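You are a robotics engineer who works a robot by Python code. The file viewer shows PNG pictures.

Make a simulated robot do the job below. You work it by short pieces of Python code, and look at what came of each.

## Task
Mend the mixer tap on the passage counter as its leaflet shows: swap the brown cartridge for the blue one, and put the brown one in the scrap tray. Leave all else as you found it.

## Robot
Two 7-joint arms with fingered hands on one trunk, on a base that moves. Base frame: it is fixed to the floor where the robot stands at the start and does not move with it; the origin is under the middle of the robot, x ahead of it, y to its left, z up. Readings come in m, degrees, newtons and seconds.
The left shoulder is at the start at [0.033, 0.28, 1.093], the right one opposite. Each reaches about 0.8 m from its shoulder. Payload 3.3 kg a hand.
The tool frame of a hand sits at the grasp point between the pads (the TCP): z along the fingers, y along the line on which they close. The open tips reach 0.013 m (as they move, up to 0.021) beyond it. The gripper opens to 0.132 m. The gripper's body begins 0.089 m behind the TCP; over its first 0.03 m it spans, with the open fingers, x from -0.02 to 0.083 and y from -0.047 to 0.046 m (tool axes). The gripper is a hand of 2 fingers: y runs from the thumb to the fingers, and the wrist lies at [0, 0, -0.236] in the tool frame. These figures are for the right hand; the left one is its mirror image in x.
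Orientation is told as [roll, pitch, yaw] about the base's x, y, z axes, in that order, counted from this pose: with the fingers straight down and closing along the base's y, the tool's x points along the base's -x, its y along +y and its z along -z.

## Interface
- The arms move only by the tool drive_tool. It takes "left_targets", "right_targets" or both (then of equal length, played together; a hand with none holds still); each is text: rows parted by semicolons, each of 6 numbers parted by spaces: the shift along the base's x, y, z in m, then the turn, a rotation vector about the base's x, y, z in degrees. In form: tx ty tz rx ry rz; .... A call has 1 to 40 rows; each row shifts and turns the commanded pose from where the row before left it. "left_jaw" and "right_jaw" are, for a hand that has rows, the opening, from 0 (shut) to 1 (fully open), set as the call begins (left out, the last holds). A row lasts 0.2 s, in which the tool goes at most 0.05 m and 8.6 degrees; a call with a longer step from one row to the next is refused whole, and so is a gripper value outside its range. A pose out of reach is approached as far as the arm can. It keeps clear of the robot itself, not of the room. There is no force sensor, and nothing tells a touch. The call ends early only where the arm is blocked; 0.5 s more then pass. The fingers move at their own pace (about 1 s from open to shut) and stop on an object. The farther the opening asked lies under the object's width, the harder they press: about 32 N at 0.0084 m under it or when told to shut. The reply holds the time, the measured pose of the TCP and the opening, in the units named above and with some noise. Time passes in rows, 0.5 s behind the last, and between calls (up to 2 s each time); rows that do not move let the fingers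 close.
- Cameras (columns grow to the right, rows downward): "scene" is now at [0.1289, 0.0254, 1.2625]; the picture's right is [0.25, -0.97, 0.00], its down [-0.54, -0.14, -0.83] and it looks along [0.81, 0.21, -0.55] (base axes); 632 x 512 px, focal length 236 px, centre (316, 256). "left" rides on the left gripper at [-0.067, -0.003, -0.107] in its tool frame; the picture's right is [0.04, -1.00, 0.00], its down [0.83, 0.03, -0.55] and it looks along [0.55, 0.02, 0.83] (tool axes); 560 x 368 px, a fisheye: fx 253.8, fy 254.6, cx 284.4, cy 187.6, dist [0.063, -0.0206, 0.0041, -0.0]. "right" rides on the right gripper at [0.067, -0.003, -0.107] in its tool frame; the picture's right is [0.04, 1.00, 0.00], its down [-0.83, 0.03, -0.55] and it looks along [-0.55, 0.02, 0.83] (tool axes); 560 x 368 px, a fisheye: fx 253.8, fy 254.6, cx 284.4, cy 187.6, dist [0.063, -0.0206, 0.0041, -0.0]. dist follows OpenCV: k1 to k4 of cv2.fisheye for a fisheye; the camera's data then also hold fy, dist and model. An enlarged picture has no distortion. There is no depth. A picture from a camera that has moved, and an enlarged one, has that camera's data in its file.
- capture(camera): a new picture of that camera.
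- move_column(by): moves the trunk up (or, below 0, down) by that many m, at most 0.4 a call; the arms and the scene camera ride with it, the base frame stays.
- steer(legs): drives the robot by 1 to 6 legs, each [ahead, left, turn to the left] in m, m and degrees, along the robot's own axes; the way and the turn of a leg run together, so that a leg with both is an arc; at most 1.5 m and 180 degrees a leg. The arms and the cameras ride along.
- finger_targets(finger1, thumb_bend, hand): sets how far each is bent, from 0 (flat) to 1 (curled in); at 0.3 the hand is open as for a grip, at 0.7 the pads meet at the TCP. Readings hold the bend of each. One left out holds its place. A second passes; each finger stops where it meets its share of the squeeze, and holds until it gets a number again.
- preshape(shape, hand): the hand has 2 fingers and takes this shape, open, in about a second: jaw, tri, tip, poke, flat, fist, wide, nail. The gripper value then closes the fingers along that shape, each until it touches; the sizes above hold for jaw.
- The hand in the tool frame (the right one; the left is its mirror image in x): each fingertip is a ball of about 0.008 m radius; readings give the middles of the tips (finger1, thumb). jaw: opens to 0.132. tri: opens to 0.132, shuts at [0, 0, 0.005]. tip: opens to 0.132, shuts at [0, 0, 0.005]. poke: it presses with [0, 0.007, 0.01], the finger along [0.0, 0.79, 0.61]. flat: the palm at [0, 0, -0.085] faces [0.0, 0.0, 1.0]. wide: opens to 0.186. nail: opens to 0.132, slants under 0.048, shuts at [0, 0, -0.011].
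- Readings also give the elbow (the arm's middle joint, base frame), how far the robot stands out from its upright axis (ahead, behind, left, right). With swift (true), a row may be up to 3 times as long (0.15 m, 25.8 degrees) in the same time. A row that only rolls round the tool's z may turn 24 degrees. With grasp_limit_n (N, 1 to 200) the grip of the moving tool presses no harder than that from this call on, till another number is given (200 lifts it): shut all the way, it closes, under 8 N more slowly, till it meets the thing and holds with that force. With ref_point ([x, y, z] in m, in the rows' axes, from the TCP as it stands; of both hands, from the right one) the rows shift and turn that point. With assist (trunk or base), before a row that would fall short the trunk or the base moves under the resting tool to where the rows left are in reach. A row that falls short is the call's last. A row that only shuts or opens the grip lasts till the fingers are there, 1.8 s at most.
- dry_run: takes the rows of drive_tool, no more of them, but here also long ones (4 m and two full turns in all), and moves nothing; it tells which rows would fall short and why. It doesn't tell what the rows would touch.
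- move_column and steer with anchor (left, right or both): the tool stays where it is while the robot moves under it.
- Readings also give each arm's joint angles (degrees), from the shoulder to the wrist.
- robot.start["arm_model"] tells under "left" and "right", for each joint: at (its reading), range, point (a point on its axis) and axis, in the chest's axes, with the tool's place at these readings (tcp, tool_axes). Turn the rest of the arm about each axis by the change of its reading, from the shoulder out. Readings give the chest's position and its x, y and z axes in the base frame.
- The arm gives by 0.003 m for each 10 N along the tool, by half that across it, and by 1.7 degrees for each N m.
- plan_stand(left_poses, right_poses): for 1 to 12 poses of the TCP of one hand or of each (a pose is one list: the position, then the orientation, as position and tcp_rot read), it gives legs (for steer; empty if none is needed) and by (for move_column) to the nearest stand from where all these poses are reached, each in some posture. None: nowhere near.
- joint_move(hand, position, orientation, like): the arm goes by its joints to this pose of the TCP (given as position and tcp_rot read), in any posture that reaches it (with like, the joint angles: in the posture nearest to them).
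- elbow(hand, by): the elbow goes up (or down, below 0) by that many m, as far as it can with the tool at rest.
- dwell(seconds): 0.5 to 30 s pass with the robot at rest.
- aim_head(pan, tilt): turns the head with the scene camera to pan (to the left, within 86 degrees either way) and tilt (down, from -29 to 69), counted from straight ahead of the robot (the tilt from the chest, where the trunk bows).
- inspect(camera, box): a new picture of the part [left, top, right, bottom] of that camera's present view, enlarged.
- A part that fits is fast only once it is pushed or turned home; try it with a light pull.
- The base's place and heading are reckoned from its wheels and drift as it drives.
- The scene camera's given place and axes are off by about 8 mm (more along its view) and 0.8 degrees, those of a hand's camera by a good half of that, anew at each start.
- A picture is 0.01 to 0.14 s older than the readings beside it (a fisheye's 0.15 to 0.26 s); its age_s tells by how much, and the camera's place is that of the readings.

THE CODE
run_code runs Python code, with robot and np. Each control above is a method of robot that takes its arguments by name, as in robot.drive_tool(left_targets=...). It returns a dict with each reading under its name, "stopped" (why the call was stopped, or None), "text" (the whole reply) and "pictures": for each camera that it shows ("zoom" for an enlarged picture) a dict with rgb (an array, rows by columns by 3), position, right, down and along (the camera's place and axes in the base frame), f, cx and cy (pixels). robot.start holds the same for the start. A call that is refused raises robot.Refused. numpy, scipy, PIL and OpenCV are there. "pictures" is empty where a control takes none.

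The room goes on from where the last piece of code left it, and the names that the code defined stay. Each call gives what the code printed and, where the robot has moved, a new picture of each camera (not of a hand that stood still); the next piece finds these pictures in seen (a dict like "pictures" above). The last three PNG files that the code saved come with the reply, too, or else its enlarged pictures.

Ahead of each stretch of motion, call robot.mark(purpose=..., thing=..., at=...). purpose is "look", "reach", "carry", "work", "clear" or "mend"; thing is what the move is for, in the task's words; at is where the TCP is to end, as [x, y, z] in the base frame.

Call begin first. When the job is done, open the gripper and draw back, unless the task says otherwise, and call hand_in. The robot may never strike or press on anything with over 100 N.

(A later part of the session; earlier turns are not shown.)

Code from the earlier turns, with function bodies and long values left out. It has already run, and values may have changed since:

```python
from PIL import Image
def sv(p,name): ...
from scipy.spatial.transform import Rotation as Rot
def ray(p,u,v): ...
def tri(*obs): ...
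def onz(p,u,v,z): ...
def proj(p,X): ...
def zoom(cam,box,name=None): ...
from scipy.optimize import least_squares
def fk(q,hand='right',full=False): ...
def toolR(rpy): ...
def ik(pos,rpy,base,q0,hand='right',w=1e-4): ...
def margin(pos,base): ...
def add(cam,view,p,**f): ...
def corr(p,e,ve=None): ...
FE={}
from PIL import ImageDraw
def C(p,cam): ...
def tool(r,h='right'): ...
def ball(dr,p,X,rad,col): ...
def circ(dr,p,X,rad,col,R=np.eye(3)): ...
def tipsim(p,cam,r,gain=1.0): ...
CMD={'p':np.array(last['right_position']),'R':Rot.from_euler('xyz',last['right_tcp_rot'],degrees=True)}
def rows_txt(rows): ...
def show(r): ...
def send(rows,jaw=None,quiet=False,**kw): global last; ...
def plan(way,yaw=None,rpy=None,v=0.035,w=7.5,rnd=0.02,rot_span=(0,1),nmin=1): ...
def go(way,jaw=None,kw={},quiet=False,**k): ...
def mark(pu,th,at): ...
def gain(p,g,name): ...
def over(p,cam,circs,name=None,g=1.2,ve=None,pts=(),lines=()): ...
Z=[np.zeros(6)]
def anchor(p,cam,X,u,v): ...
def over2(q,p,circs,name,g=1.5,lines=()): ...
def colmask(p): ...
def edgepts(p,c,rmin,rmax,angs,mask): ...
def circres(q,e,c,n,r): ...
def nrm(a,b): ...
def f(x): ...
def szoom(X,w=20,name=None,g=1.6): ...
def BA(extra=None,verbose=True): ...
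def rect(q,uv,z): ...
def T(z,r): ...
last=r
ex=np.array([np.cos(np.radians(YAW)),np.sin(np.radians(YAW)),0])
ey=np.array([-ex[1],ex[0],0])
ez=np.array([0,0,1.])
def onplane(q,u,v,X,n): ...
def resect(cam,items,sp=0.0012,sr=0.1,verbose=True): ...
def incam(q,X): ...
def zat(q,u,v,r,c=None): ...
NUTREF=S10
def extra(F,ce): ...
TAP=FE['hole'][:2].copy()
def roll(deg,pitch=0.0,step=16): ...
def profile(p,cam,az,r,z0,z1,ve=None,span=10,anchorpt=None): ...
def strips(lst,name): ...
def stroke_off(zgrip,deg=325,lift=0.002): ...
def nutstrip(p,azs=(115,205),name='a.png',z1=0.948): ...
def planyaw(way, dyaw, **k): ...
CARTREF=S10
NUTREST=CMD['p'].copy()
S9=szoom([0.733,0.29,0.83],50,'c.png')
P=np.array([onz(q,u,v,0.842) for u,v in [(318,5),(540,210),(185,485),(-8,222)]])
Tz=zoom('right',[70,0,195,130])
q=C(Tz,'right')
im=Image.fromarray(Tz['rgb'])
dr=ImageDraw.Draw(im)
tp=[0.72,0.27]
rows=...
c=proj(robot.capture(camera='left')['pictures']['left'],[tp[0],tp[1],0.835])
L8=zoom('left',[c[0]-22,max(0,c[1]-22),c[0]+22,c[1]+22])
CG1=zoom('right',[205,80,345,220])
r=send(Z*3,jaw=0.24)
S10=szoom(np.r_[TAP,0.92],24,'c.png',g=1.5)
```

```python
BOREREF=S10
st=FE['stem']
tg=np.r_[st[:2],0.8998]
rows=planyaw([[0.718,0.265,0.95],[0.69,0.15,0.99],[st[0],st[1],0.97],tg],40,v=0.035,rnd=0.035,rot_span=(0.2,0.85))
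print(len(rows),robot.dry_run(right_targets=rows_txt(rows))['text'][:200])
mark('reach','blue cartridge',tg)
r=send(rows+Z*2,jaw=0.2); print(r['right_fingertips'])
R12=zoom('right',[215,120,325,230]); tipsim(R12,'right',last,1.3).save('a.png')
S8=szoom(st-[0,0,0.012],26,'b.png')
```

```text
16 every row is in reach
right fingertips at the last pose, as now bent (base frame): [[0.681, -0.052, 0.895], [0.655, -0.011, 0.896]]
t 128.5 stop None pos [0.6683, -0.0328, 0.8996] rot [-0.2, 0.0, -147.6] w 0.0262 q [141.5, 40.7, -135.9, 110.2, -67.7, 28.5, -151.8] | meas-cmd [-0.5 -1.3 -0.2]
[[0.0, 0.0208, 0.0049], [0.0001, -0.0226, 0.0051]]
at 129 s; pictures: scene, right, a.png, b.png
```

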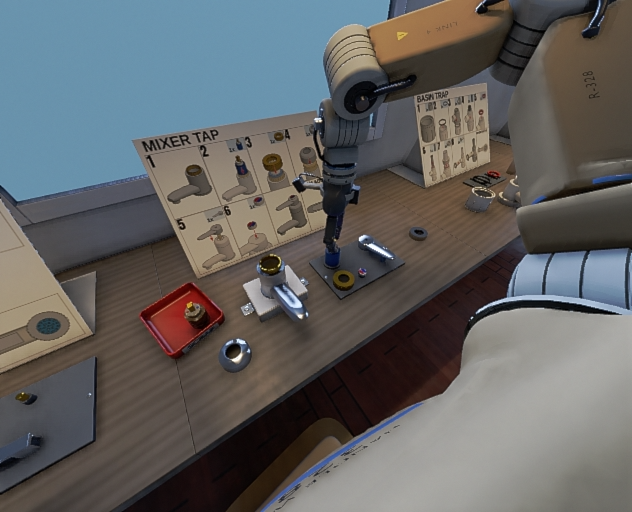

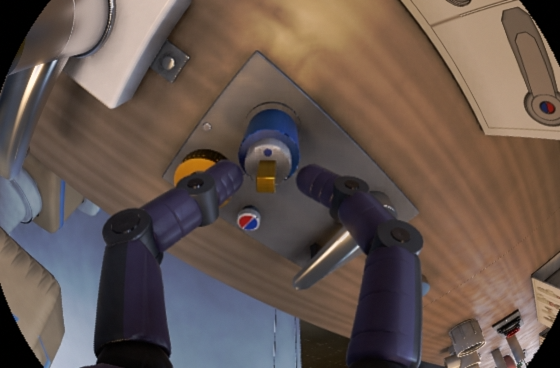

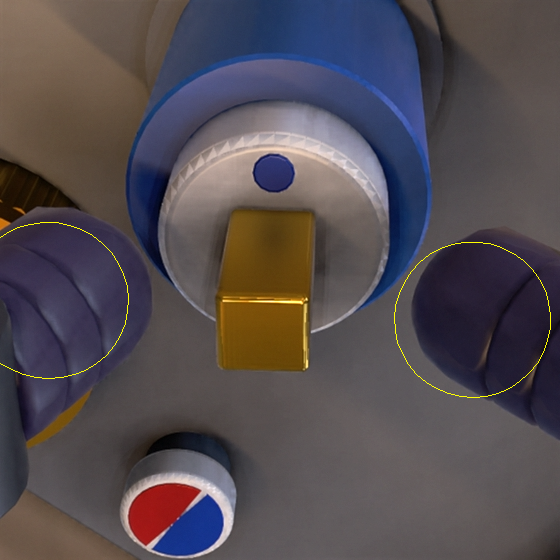

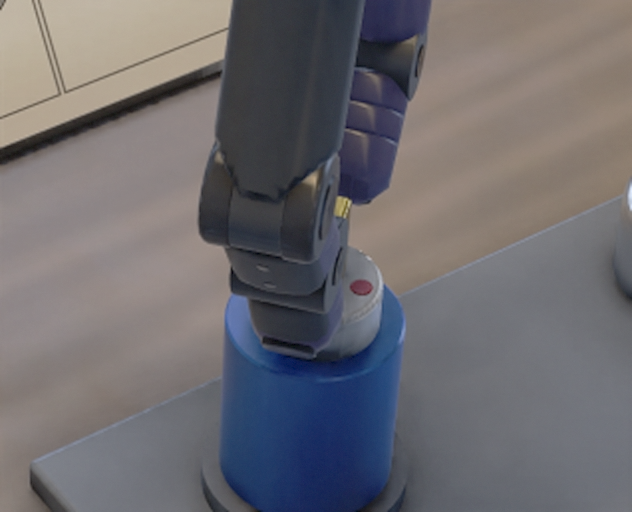

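```python
r=send([np.r_[-0.0008,0.0012,0,0,0,0]]+Z*4,jaw=0.0); print(r['right_fingertips'])
BLUEGRIP=CMD['p'].copy(); print(BLUEGRIP)
CG0=zoom('right',[205,80,345,220]); gain(CG0,1.3,'a.png')
mark('carry','blue cartridge',np.r_[TAP,1.02])
tg=np.r_[TAP+[0,0],1.015]
p0=CMD['p']; rows=plan([p0+[0,0,0.02]],v=0.01); CMD['p']=p0+[0,0,0.02]
rows+=planyaw([np.r_[p0[:2],1.02],np.r_[TAP[0],TAP[1]-0.03,1.025],tg],-129.8,v=0.025,rnd=0.05,rot_span=(0.02,0.95)); CMD['p']=p0
print(len(rows),robot.dry_run(right_targets=rows_txt(rows))['text'][:200])
r=send(rows+Z*2); print(r['right_fingertips'])
CG1=zoom('right',[205,80,345,220]); gain(CG1,1.3,'b.png')
S8=szoom(np.r_[TAP,0.96],40,'c.png')
```

```text
t 130.0 stop None pos [0.6672, -0.0308, 0.8994] rot [-0.2, 0.0, -147.7] w 0.0062 q [141.5, 40.6, -135.7, 110.6, -67.7, 28.5, -151.3] | meas-cmd [-0.8 -0.5 -0.4]
[[0.0005, 0.0113, 0.0045], [-0.0005, -0.0074, 0.0032]]
[ 0.668  -0.0303  0.8998]
32 every row is in reach
right fingertips at the last pose, as now bent (base frame): [[0.667, 0.125, 1.01], [0.686, 0.123, 1.011]]
t 137.3 stop None pos [0.6775, 0.1229, 1.014] rot [-0.1, 0.0, 82.6] w 0.0062 q [146.0, 15.0, -119.7, 94.0, -74.4, 48.8, -10.6] | meas-cmd [-1.1 -0.9 -1. ]
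[[0.0005, 0.0113, 0.0045], [-0.0005, -0.0074, 0.0032]]
at 137 s; pictures: scene, right, a.png, b.png, c.png
```

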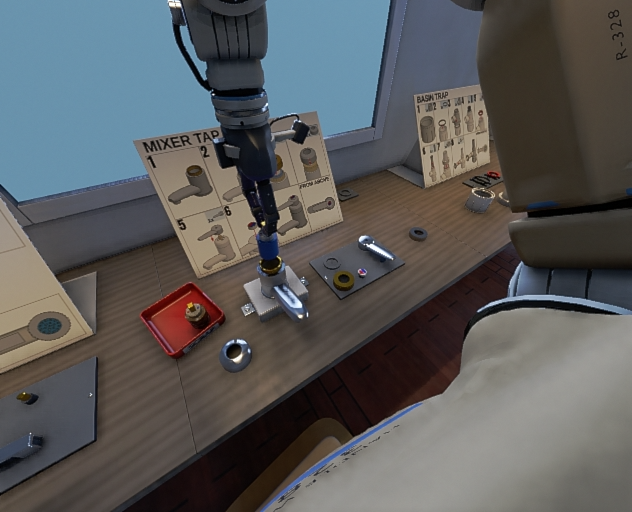

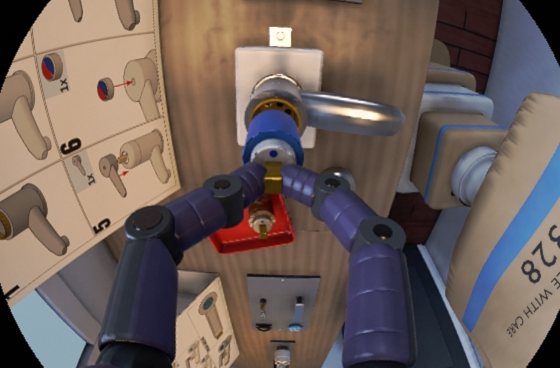

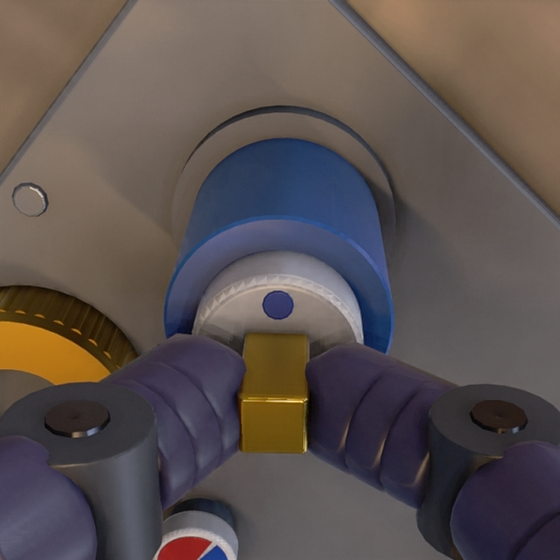

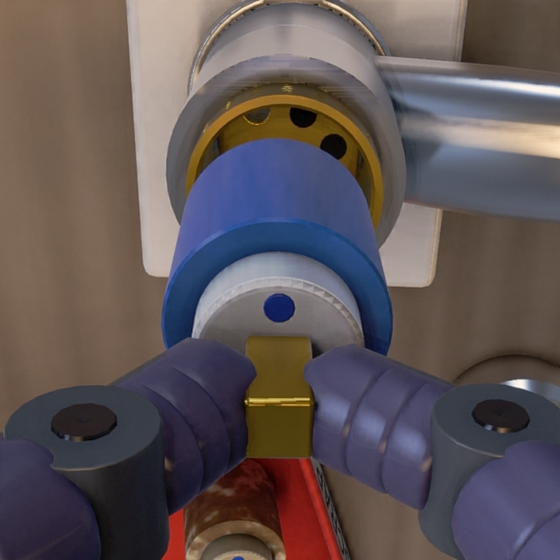

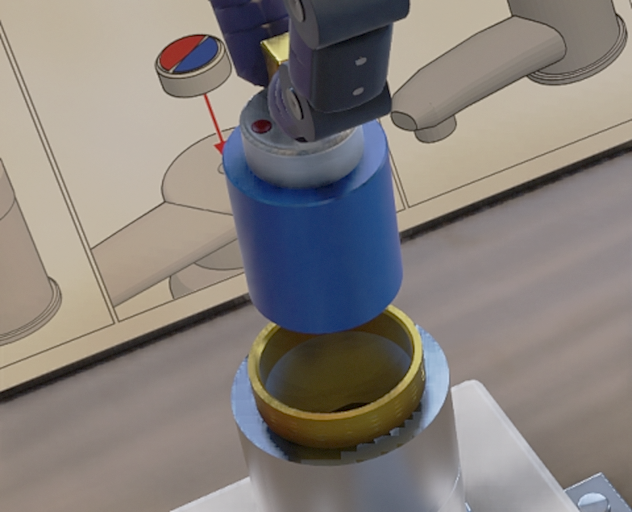

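```python
from scipy.ndimage import gaussian_filter, map_coordinates
def projN(q,X):
    d=X-q['position']; z=d@q['along']; return np.c_[q['cx']+q['f']*(d@q['right'])/z,q['cy']+q['f']*(d@q['down'])/z]
def frame(n):
    a=np.array([1.,0,0])-n*n[0]; a/=np.linalg.norm(a); return a,np.cross(n,a)
def arc(q,c,n,r,a0,a1,step=4):
    # angles counted from the direction toward the camera
    a,b=frame(n); w=q['position']-c; t0=np.arctan2(w@b,w@a); t=t0+np.radians(np.arange(a0,a1+.01,step))
    return c+r*(np.outer(np.cos(t),a)+np.outer(np.sin(t),b))
def side(q,c,n,r,h0,h1,sg,m=14):
    a,b=frame(n); w=q['position']-c; wa,wb=w@a,w@b; t=np.arctan2(wb,wa)+sg*np.arccos(r/np.hypot(wa,wb))
    return c+r*(np.cos(t)*a+np.sin(t)*b)+np.outer(np.linspace(h0,h1,m),n)
def edgefit(model,x0,scale,pics,prior=None,W=(10,6,4),name=None,g=1.4):
    ims=[gaussian_filter(np.sqrt(p['rgb'].astype(float)),(1,1,0)) for p in pics]; x=np.array(x0,float)
    for w in W:
        T_=[]
        for i,q,X in model(x):
            uv=projN(q,X); t=np.gradient(uv,axis=0); t/=np.linalg.norm(t,axis=1)[:,None]; nn=np.c_[-t[:,1],t[:,0]]
            s=np.arange(-w,w+.01,0.25); S=uv[:,None,:]+s[None,:,None]*nn[:,None,:]
            I=np.stack([map_coordinates(ims[i][...,k],[S[...,1],S[...,0]],order=1,mode='nearest') for k in range(3)],-1)
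            G=np.linalg.norm(np.gradient(I,axis=1),axis=-1); G=gaussian_filter(G,(0.7,1.5)); j=G.argmax(1); ok=(j>0)&(j<len(s)-1)
            T_.append((uv+s[j][:,None]*nn,nn,ok))
        def f(x):
            r_=[(((projN(q,X)-P_)*nn).sum(1)*ok) for (i,q,X),(P_,nn,ok) in zip(model(x),T_)]
            return np.r_[np.concatenate(r_),prior(x) if prior else []]
        s_=least_squares(f,x,x_scale=scale,loss='cauchy',f_scale=1.0); x=s_.x
    if name:
        out=[Image.fromarray(np.clip(255*(p['rgb']/255.)**(1/g),0,255).astype(np.uint8)) for p in pics]
        for (i,q,X),(P_,nn,ok) in zip(model(x),T_):
            dr=ImageDraw.Draw(out[i]); dr.line([tuple(u) for u in projN(q,X)],fill=(255,255,0))
            for u in P_[ok]: dr.ellipse([u[0]-1,u[1]-1,u[0]+1,u[1]+1],fill=(255,0,0))
        im=Image.new('RGB',(sum(o.width for o in out),max(o.height for o in out))); k=0
        for o in out: im.paste(o,(k,0)); k+=o.width
        im.save(name)
    return x,np.median(np.abs(s_.fun))
def shifted(q,a,b): q=dict(q); q['position']=q['position']+a*q['right']+b*q['down']; return q
# the tap's own sizes from the clear scene picture
qb=C(BOREREF,'scene')
def mtap(x):
    q=shifted(qb,x[0],x[1]); return [(0,q,arc(q,np.r_[TAP,0.9187],ez,x[2],-110,110)),(0,q,arc(q,np.r_[TAP,x[3]],ez,x[4],-180,176))]
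x,e=edgefit(mtap,[0,0,0.0263,0.9285,0.0207],1e-3,[BOREREF],name='a.png'); print(x,e); RB,ZC,RC=x[2:5]
def cartfit(ph,ps,x0,name,zlow=0.0):
    qh0=C(ph,'right'); qs0=C(ps,'scene')
    def m(x):
        qh=shifted(qh0,x[0],x[1]); qs=shifted(qs0,x[2],x[3]); c=x[4:7]; n=nrm(x[7],x[8]); r=x[9]; h=x[10]
        return [(0,qh,arc(qh,np.r_[TAP,0.9187],ez,RB,-95,60)),(0,qh,arc(qh,np.r_[TAP,ZC],ez,RC,-70,70)),(1,qs,arc(qs,np.r_[TAP,0.9187],ez,RB,-100,100)),(1,qs,arc(qs,np.r_[TAP,ZC],ez,RC,-100,100)),
          (0,qh,arc(qh,c,n,r,-65,65)),(0,qh,side(qh,c,n,r,0.004,h-.004,1)),(0,qh,side(qh,c,n,r,0.004,h-.004,-1)),(0,qh,arc(qh,c+n*h,n,r,-60,60)),
          (1,qs,arc(qs,c,n,r,-80,80)),(1,qs,side(qs,c,n,r,0.003,h-.003,1)),(1,qs,side(qs,c,n,r,0.003,h-.003,-1)),(1,qs,arc(qs,c+n*h,n,r,-80,80))]
    x,e=edgefit(m,x0,[1e-3]*7+[.02]*2+[1e-3]*2,[ph,ps],name=name,W=(12,8,5,3))
    print('view shifts',(x[:4]*1000).round(1),'bottom rel',((x[4:6]-TAP)*1000).round(2),'z',x[6].round(4),'tilt',np.degrees(x[7:9]).round(2),'r,h',x[9:],e); return x
xc=cartfit(CG1,S8,[0,0,0,0,TAP[0]-0.001,TAP[1],0.9505,0,0,0.0175,0.038],'b.png')
```

```text
[ 0.0001 -0.0006  0.026   0.9287  0.0205] 0.2027862976437629
view shifts [-0.7 -2.2  1.   0.8] bottom rel [ 1.06 -2.56] z 0.95 tilt [-2.56  0.81] r,h [0.0176 0.0399] 0.2560440229093586
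at 137 s; pictures: a.png, b.png
```

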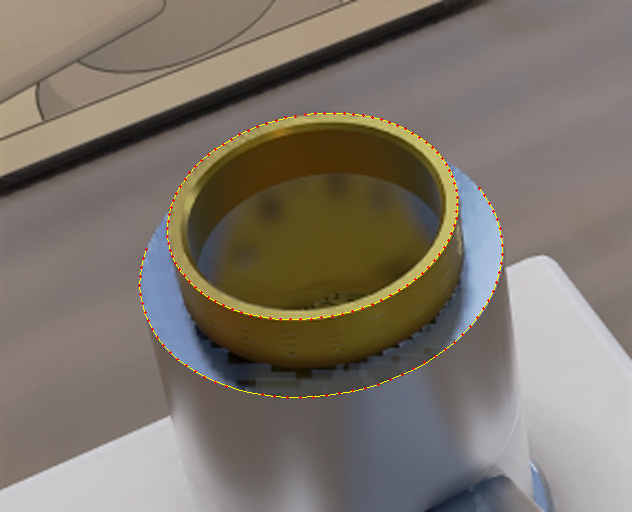

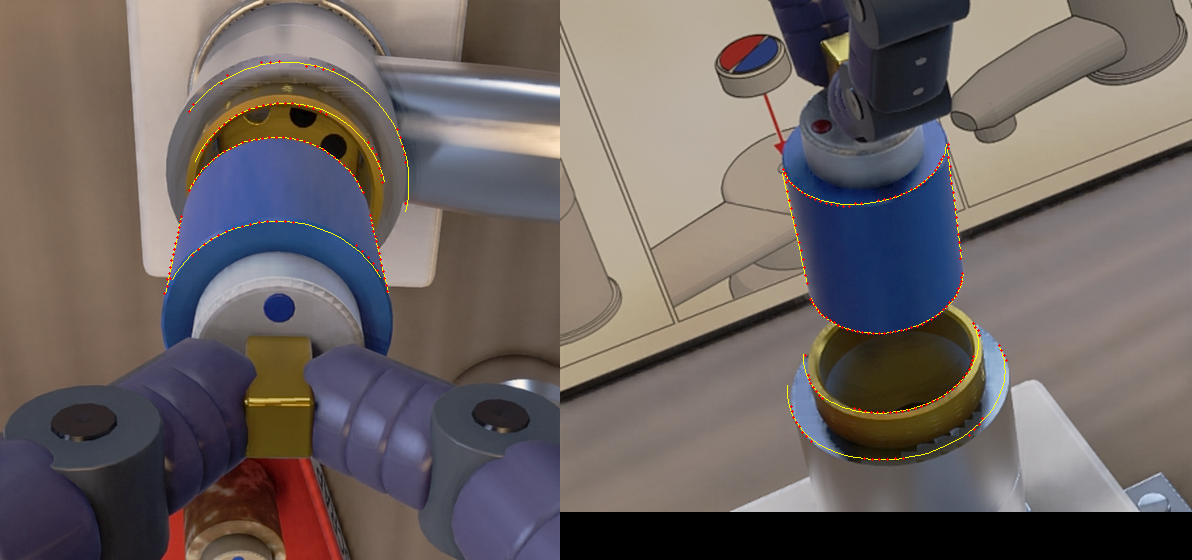

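```python
def mtap2(x):
    q=shifted(qb,0.0001,-0.0006); return [(0,q,arc(q,np.r_[TAP,ZC],ez,x[0],-80,80))]
x,e=edgefit(mtap2,[0.0189],1e-3,[BOREREF],W=(5,3)); RI=x[0]; print('inner',RI)
def cartfit(ph,ps,x0,name,W=(5,4,3)):
    qh0=C(ph,'right'); qs0=C(ps,'scene')
    def m(x):
        qh=shifted(qh0,x[0],x[1]); qs=shifted(qs0,x[2],x[3]); c=x[4:7]; n=nrm(x[7],x[8]); r=x[9]; h=x[10]
        return [(0,qh,arc(qh,np.r_[TAP,0.9187],ez,RB,-105,105)),(0,qh,arc(qh,np.r_[TAP,ZC],ez,RI,-70,70)),(1,qs,arc(qs,np.r_[TAP,0.9187],ez,RB,-100,100)),(1,qs,arc(qs,np.r_[TAP,ZC],ez,RI,-70,70)),
          (0,qh,arc(qh,c,n,r,-65,65)),(0,qh,side(qh,c,n,r,0.004,h-.004,1)),(0,qh,side(qh,c,n,r,0.004,h-.004,-1)),(0,qh,arc(qh,c+n*h,n,r,-60,60)),
          (1,qs,arc(qs,c,n,r,-80,80)),(1,qs,side(qs,c,n,r,0.003,h-.003,1)),(1,qs,side(qs,c,n,r,0.003,h-.003,-1)),(1,qs,arc(qs,c+n*h,n,r,-80,80))]
    x,e=edgefit(m,x0,[1e-3]*7+[.02]*2+[1e-3]*2,[ph,ps],name=name,W=W)
    print('view shifts',(x[:4]*1000).round(1),'bottom rel',((x[4:6]-TAP)*1000).round(2),'z',x[6].round(4),'tilt',np.degrees(x[7:9]).round(2),'r,h',x[9:],e); return x
xc=cartfit(CG1,S8,[0,-0.0005,0,-0.0005,TAP[0]+0.0005,TAP[1]-0.001,0.951,-0.04,0.01,0.0176,0.04],'b.png',W=(8,5,3,3))
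```

```text
inner 0.018658129786686125
view shifts [-0.1 -0.4  0.1 -0.5] bottom rel [ 0.43 -1.64] z 0.9528 tilt [-2.54  0.76] r,h [0.0175 0.0396] 0.25002337268539865
at 137 s; pictures: b.png
```

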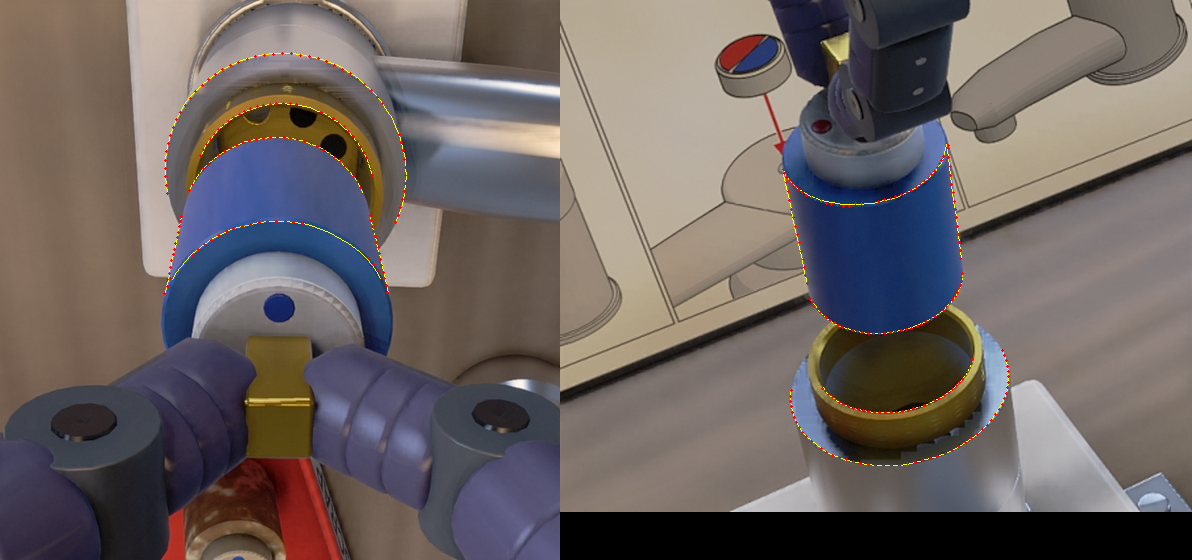

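```python
d=np.r_[0.0023,0.0008,-0.017,0.76,2.54,0]
mark('carry','blue cartridge',CMD['p']+d[:3])
r=send([d*k for k in (0.2,0.35,0.3,0.15)]+Z*2)
CG1=zoom('right',[205,80,345,220]); S8=szoom(np.r_[TAP,0.95],36)
xc=cartfit(CG1,S8,[0,-0.0005,0,-0.0005,TAP[0],TAP[1],0.9358,0,0,0.0175,0.0396],'b.png',W=(8,5,3,3))
```

```text
t 138.6 stop None pos [0.6792, 0.1242, 0.9969] rot [2.5, -0.4, 82.6] w 0.0062 q [143.0, 15.1, -120.4, 93.0, -73.6, 48.7, -11.1] | meas-cmd [-1.7 -0.4 -1.1]
code79:12: RuntimeWarning: invalid value encountered in arccos
  a,b=frame(n); w=q['position']-c; wa,wb=w@a,w@b; t=np.arctan2(wb,wa)+sg*np.arccos(r/np.hypot(wa,wb))
view shifts [-0.1  0.2  0.2 -0.5] bottom rel [-0.54 -0.67] z 0.9355 tilt [-0.16  0.13] r,h [0.0175 0.0395] 0.2526640440990616
at 139 s; pictures: scene, right, b.png
```

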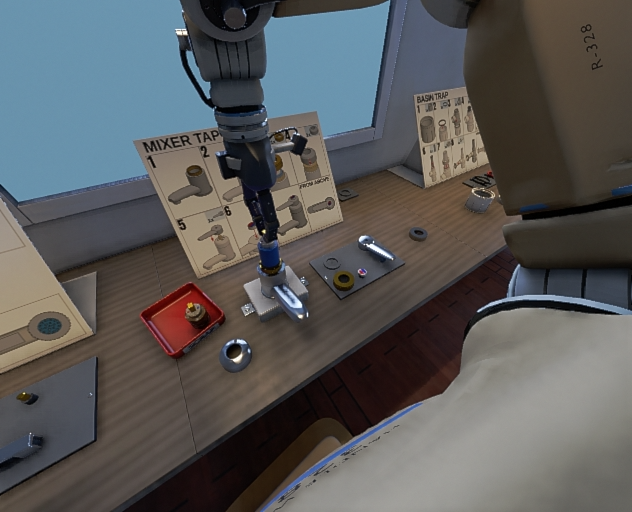

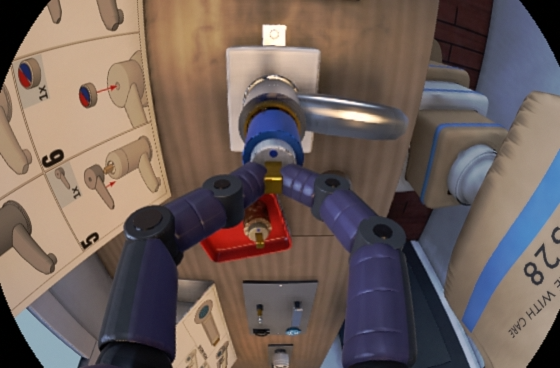

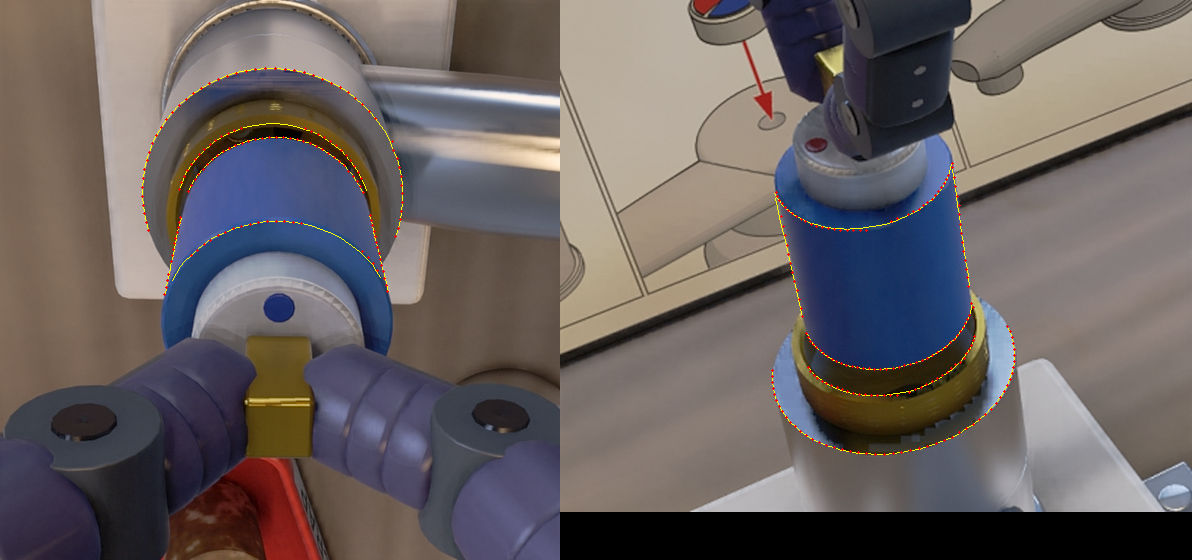

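```python
tg=CMD['p']+[0.0005,0.0006,-0.034]
mark('work','blue cartridge',tg)
r=send([np.r_[0.0005,0.0006,-0.002,0,0,0]]+[np.r_[0,0,-a,0,0,0] for a in (0.003,0.003,0.004,0.006,0.007,0.006,0.003)]+Z*1); print(r['right_fingertips'])
CG1=zoom('right',[205,80,345,220]); gain(CG1,1.4,'a.png'); S8=szoom(np.r_[TAP,0.935],28,'b.png')
```

```text
t 140.8 stop None pos [0.6799, 0.125, 0.9633] rot [2.5, -0.4, 82.5] w 0.0062 q [138.5, 16.9, -119.1, 97.0, -71.0, 42.8, -6.9] | meas-cmd [-1.5 -0.2 -0.7]
[[0.0002, 0.0099, 0.0039], [-0.0005, -0.0074, 0.0032]]
at 141 s; pictures: scene, right, a.png, b.png
```

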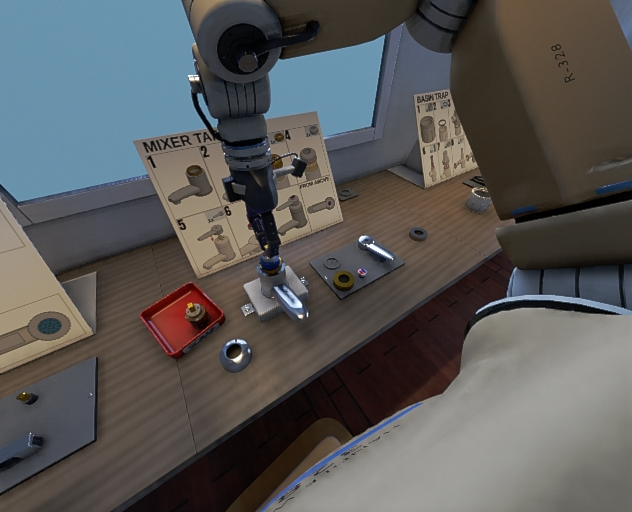

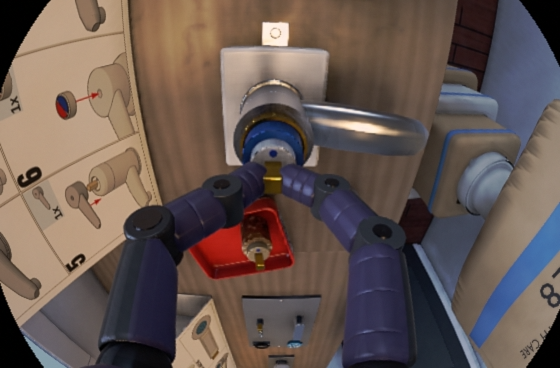

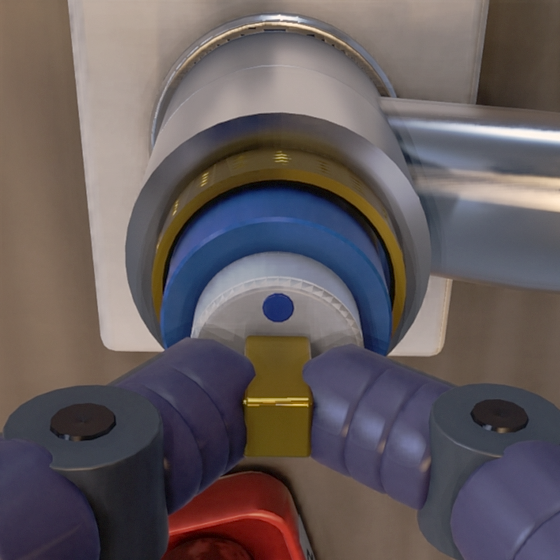

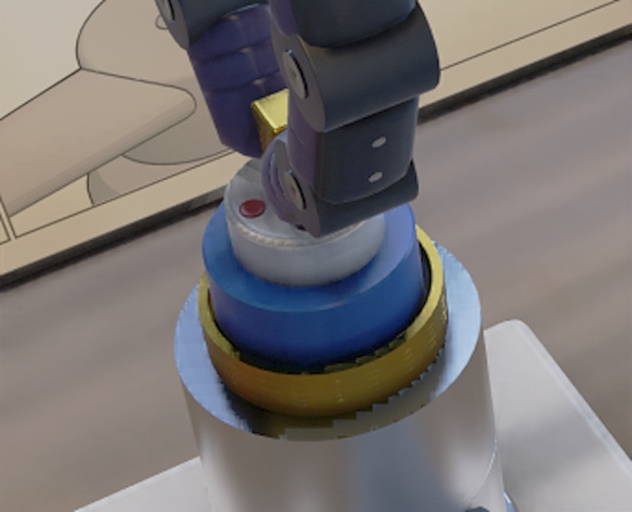

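```python
def tapanchor(p,cam,a=100):
    q0=C(p,cam)
    def m(x):
        q=shifted(q0,x[0],x[1]); return [(0,q,arc(q,np.r_[TAP,0.9187],ez,RB,-a,a))]
    x,e=edgefit(m,[0,-0.0004],1e-3,[p],W=(8,5,3)); return shifted(q0,*x)
def dotc(p,c,red=True,w=22):
    a=p['rgb'].astype(float); m=((a[...,0]>1.6*a[...,1])&(a[...,2]>0.6*a[...,1])) if red else ((a[...,2]>1.6*a[...,0])&(a[...,2]>1.3*a[...,1]))
    yy,xx=np.nonzero(m); k=(abs(xx-c[0])<w)&(abs(yy-c[1])<w); return xx[k].mean(),yy[k].mean()
qo=tapanchor(CARTREF,'scene'); ro=onplane(qo,*dotc(CARTREF,(243,224)),np.r_[TAP,0],ex); print('old red',ro,(ro-np.r_[TAP,0])@ey)
qn=tapanchor(S8,'scene'); rn=onplane(qn,*dotc(S8,(252,208)),np.r_[TAP,0],ex); print('new red',rn,(rn-np.r_[TAP,0])@ey)
dz=rn[2]-ro[2]; print(dz)
mark('work','blue cartridge',CMD['p']+[0,0,-0.0105])
r=send([np.r_[0,0,-a,0,0,0] for a in (0.003,0.003,0.0025,0.002)]+Z*2); print(r['right_fingertips'])
CG1=zoom('right',[205,80,345,220]); gain(CG1,1.4,'a.png'); S8=szoom(np.r_[TAP,0.935],28,'b.png')
qn=tapanchor(S8,'scene'); rn=onplane(qn,*dotc(S8,proj(qn,ro),w=30),np.r_[TAP,0],ex); print('new red',rn,(rn-np.r_[TAP,0])@ey,rn[2]-ro[2])
```

```text
old red [0.6797 0.1325 0.9423] 0.008834251795000686
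new red [0.6797 0.1324 0.9513] 0.008671602726501911
0.008928706551833532
t 142.1 stop None pos [0.6789, 0.1264, 0.9541] rot [2.3, -0.3, 82.5] w 0.0062 q [137.3, 17.3, -118.9, 97.9, -70.4, 41.3, -5.9] | meas-cmd [-2.5  1.2  0.6]
[[0.0002, 0.0099, 0.0039], [-0.0005, -0.0074, 0.0032]]
new red [0.6797 0.1327 0.9427] 0.00901758106017346 0.00033788484853114475
at 142 s; pictures: scene, right, a.png, b.png
```

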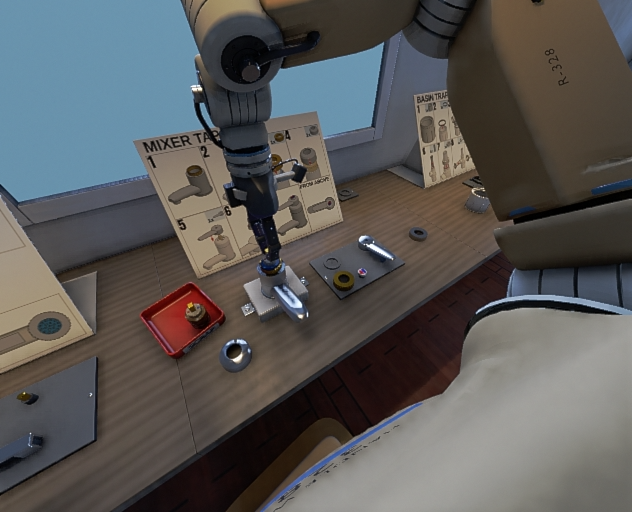

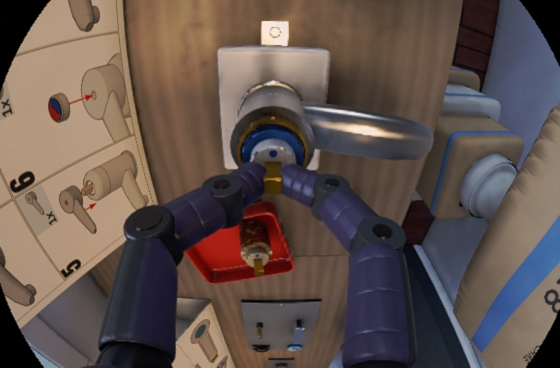

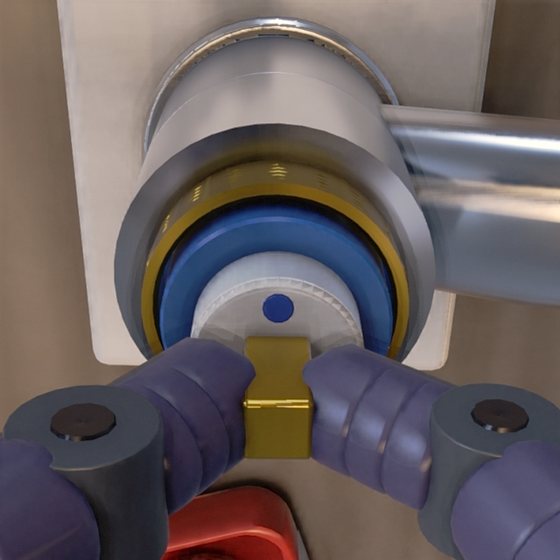

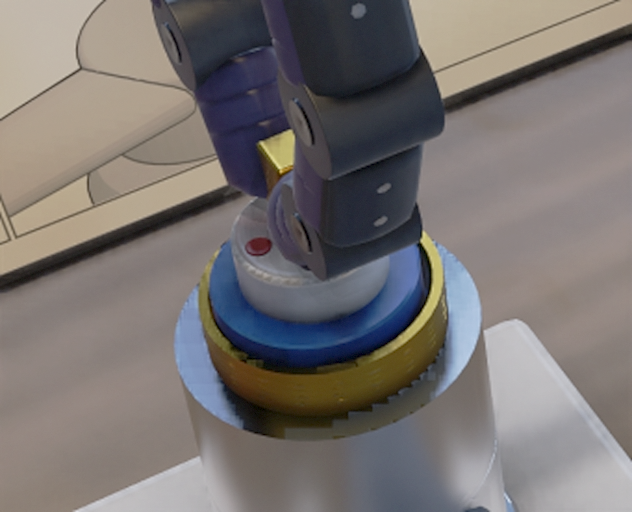

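```python
mark('work','blue cartridge',CMD['p']+[0,0,-0.0025])
r=send([np.r_[0,0,-0.0025,0,0,0]]+Z*1)
mark('clear','blue cartridge',CMD['p']+[0,0,0.04])
r=send([np.r_[0,0,0.003,0,0,0]]+Z*1+plan([CMD['p']+[0,0,0.03]],v=0.015),jaw=0.45,quiet=True)
tg=NUTREST+[0,-0.0005,0.0005]
mark('reach','brass nut',tg)
rows=planyaw([CMD['p']+[-0.005,-0.01,0.015],[0.615,0.0,0.98],[tg[0],tg[1],0.90],tg],129.8,v=0.035,rnd=0.035,rot_span=(0.0,0.85))
# take the small lean out on the way
Rend=Rot.from_euler('z',129.8,degrees=True)*CMD['R']; fix=(Rot.from_euler('z',212.7,degrees=True)*Rend.inv()).as_rotvec(degrees=True); 
fix0=Rot.from_euler('z',-129.8,degrees=True).apply(fix); rows[0][3:]+=fix0/2; rows[1][3:]+=fix0/2
print(len(rows),fix0,robot.dry_run(right_targets=rows_txt(rows))['text'][:200])
r=send(rows+Z*2); print(r['right_fingertips'],CMD['R'].as_euler('xyz',degrees=True))
N2=zoom('right',[205,105,335,235]); gain(N2,1.5,'a.png')
S10=szoom(np.r_[TAP,0.93],24,'b.png',g=1.3)
qn=tapanchor(S10,'scene'); 
for red,X in ((True,FE['ored']),(False,FE['oblue'])):
    a=onplane(qn,*dotc(S10,proj(qn,X),red),np.r_[TAP,0],ex); b=onplane(qo,*dotc(CARTREF,proj(qo,X),red),np.r_[TAP,0],ex); print((a-b)*1000)
```

```text
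t 142.8 stop None pos [0.6793, 0.1264, 0.9536] rot [2.3, -0.3, 82.5] w 0.0065 q [137.2, 17.2, -119.0, 97.7, -70.3, 41.3, -6.1] | meas-cmd [-2.1  1.2  2.6]
31 [-0.76 -2.54  0.  ] every row is in reach
right fingertips at the last pose, as now bent (base frame): [[0.626, -0.04, 0.837], [0.586, 0.023, 0.838]]
t 151.1 stop None pos [0.6061, -0.0086, 0.8412] rot [-0.1, -0.4, -147.8] w 0.0589 q [132.7, 47.5, -128.1, 129.5, -68.3, 14.9, -136.4] | meas-cmd [-1.3 -0.  -0.8]
[[-0.0002, 0.0371, 0.0048], [-0.0002, -0.0382, 0.0038]] [   0.0098    0.0533 -147.3008]
[0.0477 0.3737 0.5943]
[0.0307 0.2405 0.1504]
at 151 s; pictures: scene, right, a.png, b.png
```

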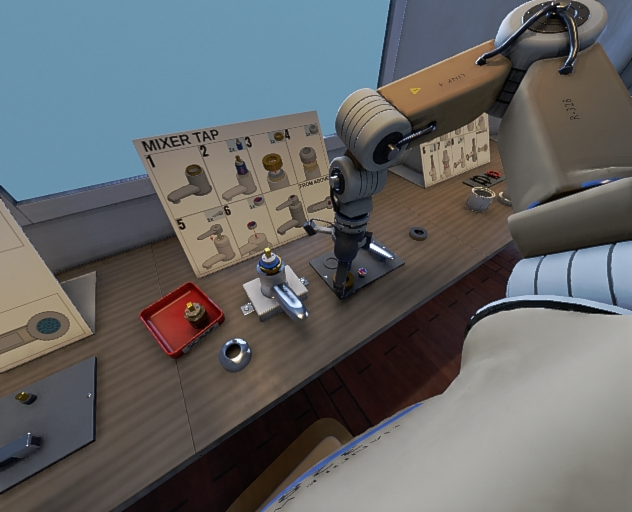

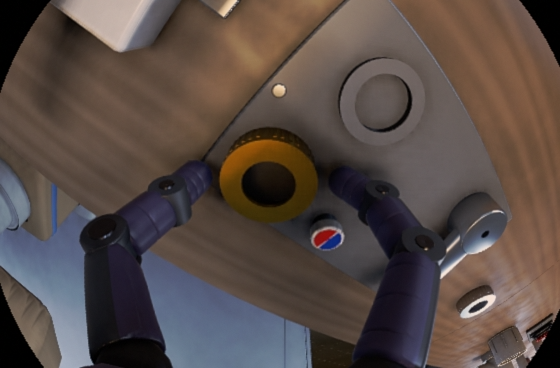

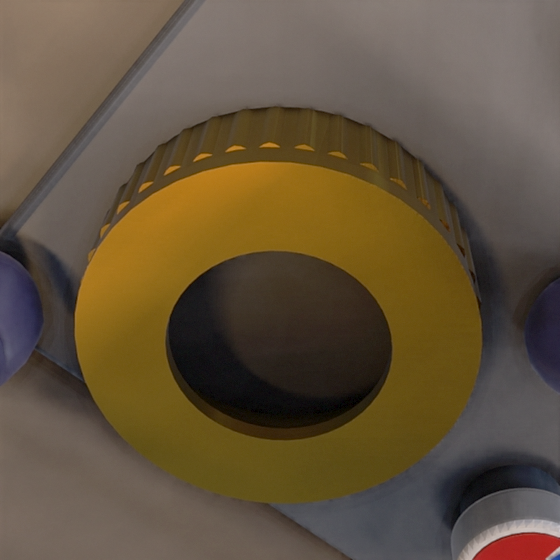

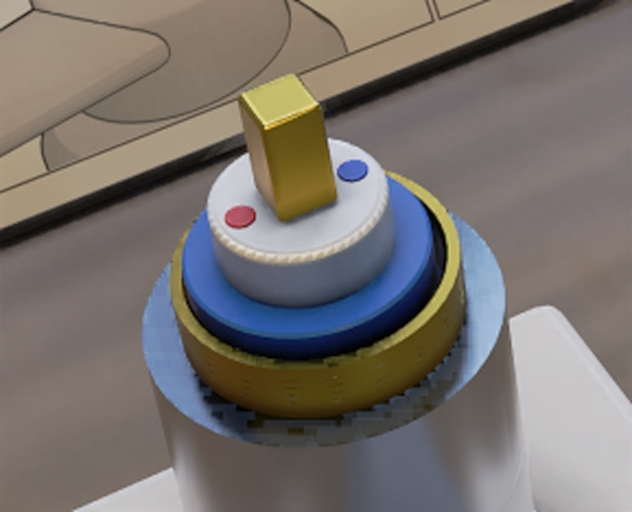

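```python
SEATREF=S10
r=send([np.r_[0,0.0003,-0.0007,0,0,0]]+Z*3,jaw=0.0); print(r['right_fingertips'])
NUTPICK=CMD['p'].copy(); print(NUTPICK)
tg=np.r_[TAP+[0,0.0005],0.9775]
mark('carry','brass nut',tg)
rows=planyaw([np.r_[CMD['p'][:2],0.93],[0.63,0.035,0.995],np.r_[TAP+[0,0.0005],1.0],tg],32.3,v=0.03,rnd=0.025,rot_span=(0.3,0.85))
print(len(rows),robot.dry_run(right_targets=rows_txt(rows))['text'][:200])
r=send(rows+Z*2); print(r['right_fingertips'])
N2=zoom('right',[200,70,345,230]); gain(N2,1.5,'a.png')
S8=szoom(np.r_[TAP,0.95],34,'b.png')
```

```text
t 153.1 stop None pos [0.6065, -0.0085, 0.8408] rot [-0.1, -0.3, -147.7] w 0.0418 q [132.7, 47.5, -128.2, 129.5, -68.3, 14.8, -136.4] | meas-cmd [-0.9 -0.2 -0.5]
[[-0.0002, 0.0297, 0.0037], [-0.0007, -0.026, 0.0037]]
[ 0.6074 -0.0083  0.8413]
13 every row is in reach
right fingertips at the last pose, as now bent (base frame): [[0.705, 0.111, 0.973], [0.655, 0.135, 0.973]]
t 156.4 stop None pos [0.6776, 0.1259, 0.9764] rot [-0.1, 0.3, -115.4] w 0.0417 q [142.3, 17.0, -119.9, 99.5, -69.0, 43.1, -166.5] | meas-cmd [-1.   1.6 -1.1]
[[-0.0002, 0.0297, 0.0037], [-0.0007, -0.026, 0.0037]]
at 156 s; pictures: scene, right, a.png, b.png
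```

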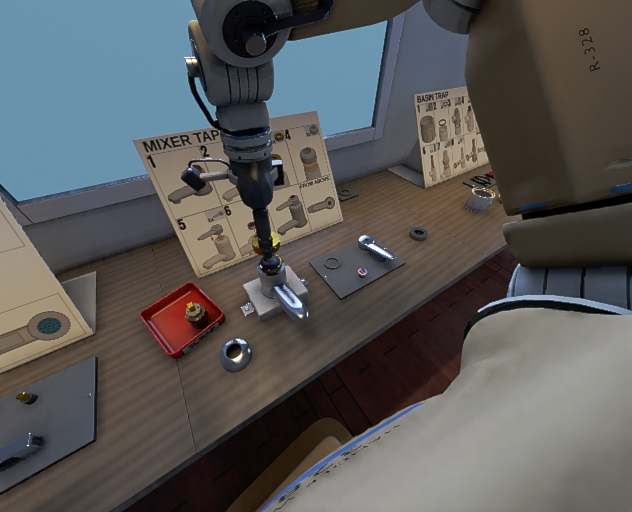

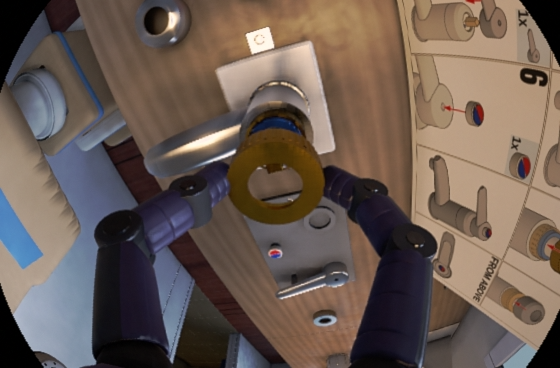

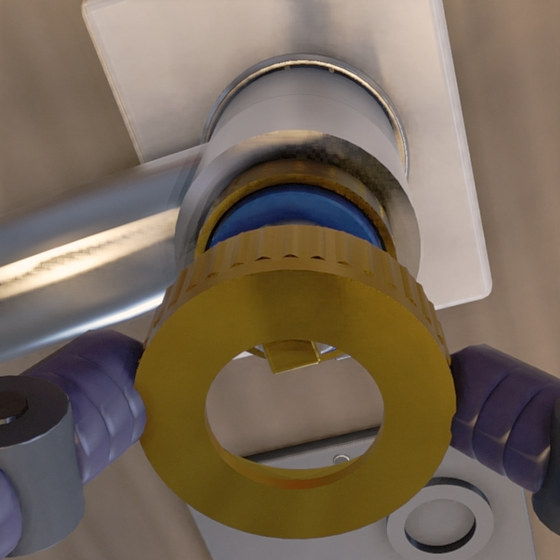

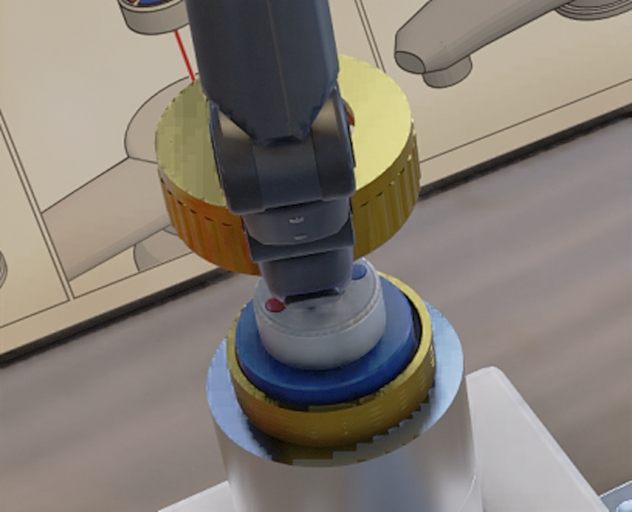

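```python
qn=tapanchor(NUTREF,'scene')
def m(x): return [(0,qn,arc(qn,np.r_[TAP,x[0]],ez,x[1],-60,60)),(0,qn,arc(qn,np.r_[TAP,x[0]],ez,x[1],105,150)),(0,qn,arc(qn,np.r_[TAP,x[0]],ez,x[1],-150,-105))]
x,e=edgefit(m,[0.9348,0.0235],1e-3,[NUTREF],W=(6,4,3)); ZN,RN=x; print('nut top',x,e)
def nutfit(ph,ps,x0,name,W=(8,5,3,3),sarcs=((-150,-45),(45,150)),ah=(-100,100),as_=((-100,100),)):
    qh0=C(ph,'right'); qs0=C(ps,'scene')
    def m(x):
        qh=shifted(qh0,x[0],x[1]); qs=shifted(qs0,x[2],x[3]); c=x[4:7]; n=nrm(x[7],x[8])
        L=[(0,qh,arc(qh,np.r_[TAP,0.9187],ez,RB,*ah))]+[(1,qs,arc(qs,np.r_[TAP,0.9187],ez,RB,*a)) for a in as_]
        L+=[(0,qh,arc(qh,c,n,RN,-180,176)),(0,qh,arc(qh,c,n,x[9],-100,100))]+[(1,qs,arc(qs,c,n,RN,*a)) for a in sarcs]
        return L
    x,e=edgefit(m,x0,[1e-3]*7+[.02]*2+[1e-3],[ph,ps],name=name,W=W)
    print('view shifts',(x[:4]*1000).round(1),'top rel',((x[4:6]-TAP)*1000).round(2),'z',x[6].round(4),'rise',round(1000*(x[6]-ZN),2),'tilt',np.degrees(x[7:9]).round(2),'rh',x[9:],e); return x
qh=tapanchor(N2,'right'); qs=tapanchor(S8,'scene'); X,e=tri((qh,295,405),(qs,286,133)); print(X,e)
xn=nutfit(N2,S8,[0,0,0,-0.0005,*X,0,0,0.0128],'a.png',W=(14,10,6,4,3))
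```

```text
nut top [0.9355 0.0234] 0.016726223168245815
[0.6808 0.1242 0.9806] [0.0007, 0.0007]
view shifts [ 1.  -0.2  0.2 -0.4] top rel [1.9  0.31] z 0.9827 rise 47.19 tilt [ 0.35 -0.81] rh [0.0131] 0.22785207518995204
at 156 s; pictures: a.png
```

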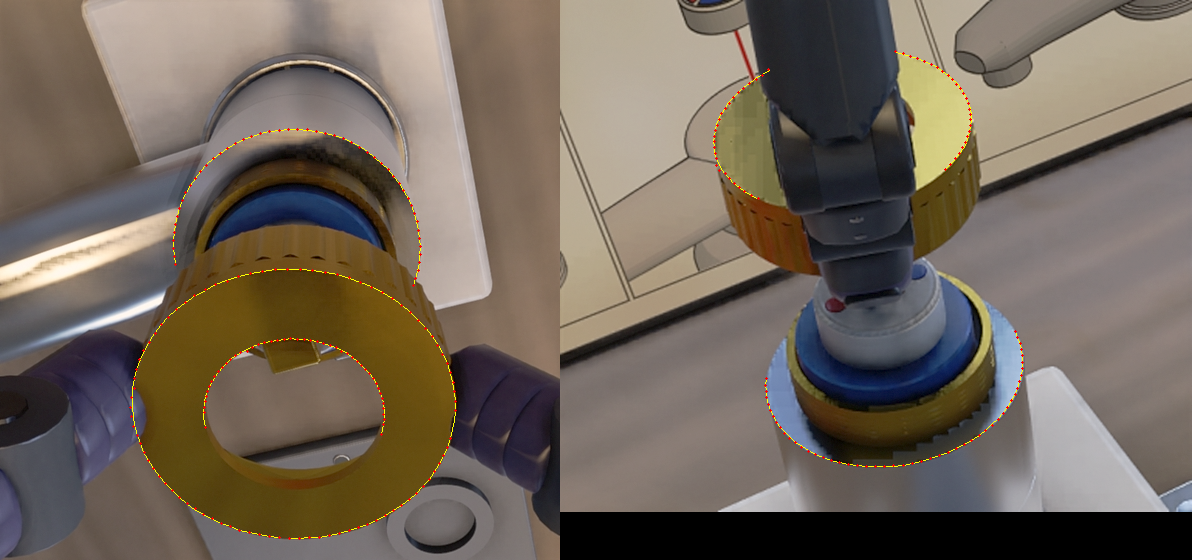

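```python
tg=CMD['p']+[-0.0018,-0.0003,-0.0345]
mark('carry','brass nut',tg)
r=send(plan([[tg[0],tg[1],tg[2]+0.025],tg],v=0.009,rnd=0.005)+Z*2)
N2=zoom('right',[200,70,345,230]); S8=szoom(np.r_[TAP,0.935],28)
xn=nutfit(N2,S8,[0,0,0,-0.0005,*TAP,ZN+0.0127,0,0,0.0131],'a.png',W=(14,10,6,4,3),ah=(-60,60),as_=((-100,-25),(25,100)))
```

```text
t 158.1 stop None pos [0.675, 0.1245, 0.9417] rot [-0.1, 0.3, -115.4] w 0.0417 q [139.2, 18.2, -121.3, 104.2, -64.5, 37.7, -162.1] | meas-cmd [-1.8  0.5 -1.3]
view shifts [-0.4 -0.9  0.1 -0.6] top rel [ 0.48 -1.24] z 0.9472 rise 11.7 tilt [ 0.06 -0.95] rh [0.0131] 0.26386129965162286
at 158 s; pictures: scene, right, a.png
```

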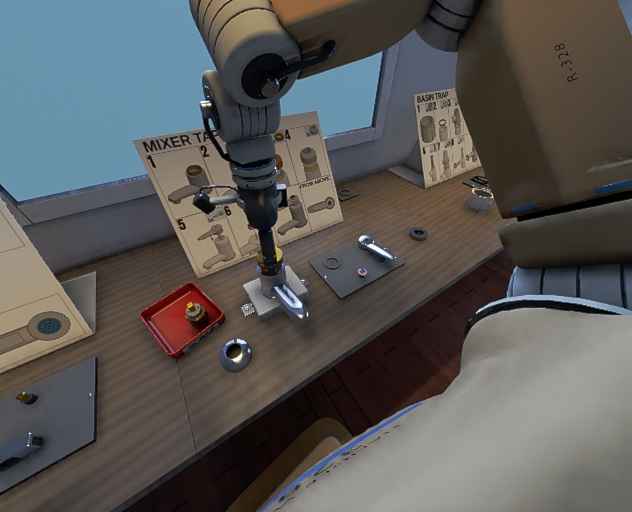

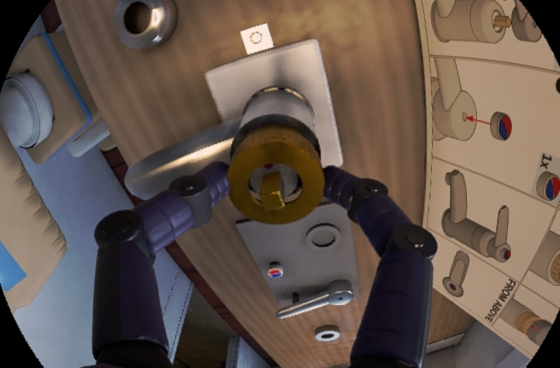

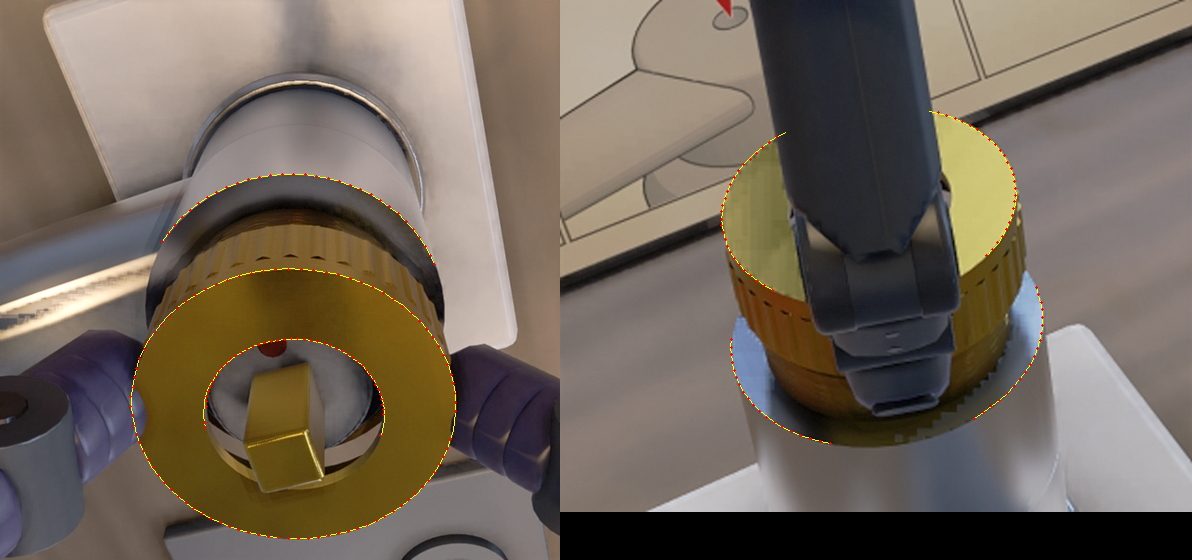

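```python
mark('work','brass nut',CMD['p']+[-0.0004,0.0011,-0.0085])
r=send([np.r_[-0.0004,0.0011,-0.001,-0.6,0,0]]+[np.r_[0,0,-a,0,0,0] for a in (0.0015,0.002,0.002,0.002)]+Z*2)
N2=zoom('right',[200,70,345,230]); S8=szoom(np.r_[TAP,0.935],28)
xn=nutfit(N2,S8,[0,0,0,-0.0005,*TAP,ZN+0.005,0,0,0.0131],'a.png',W=(14,10,6,4,3),ah=(-50,50),as_=((-100,-25),(25,100)))
```

```text
t 159.6 stop None pos [0.6756, 0.1267, 0.9347] rot [0.3, -0.4, -115.4] w 0.0416 q [138.2, 17.5, -121.4, 104.5, -64.3, 36.5, -161.3] | meas-cmd [-0.8  1.6  0.2]
view shifts [ 0.3 -0.3  0.1 -0.5] top rel [ 0.08 -0.07] z 0.9398 rise 4.26 tilt [-0.32 -0.59] rh [0.0121] 0.2758075061923678
at 160 s; pictures: scene, right, a.png
```

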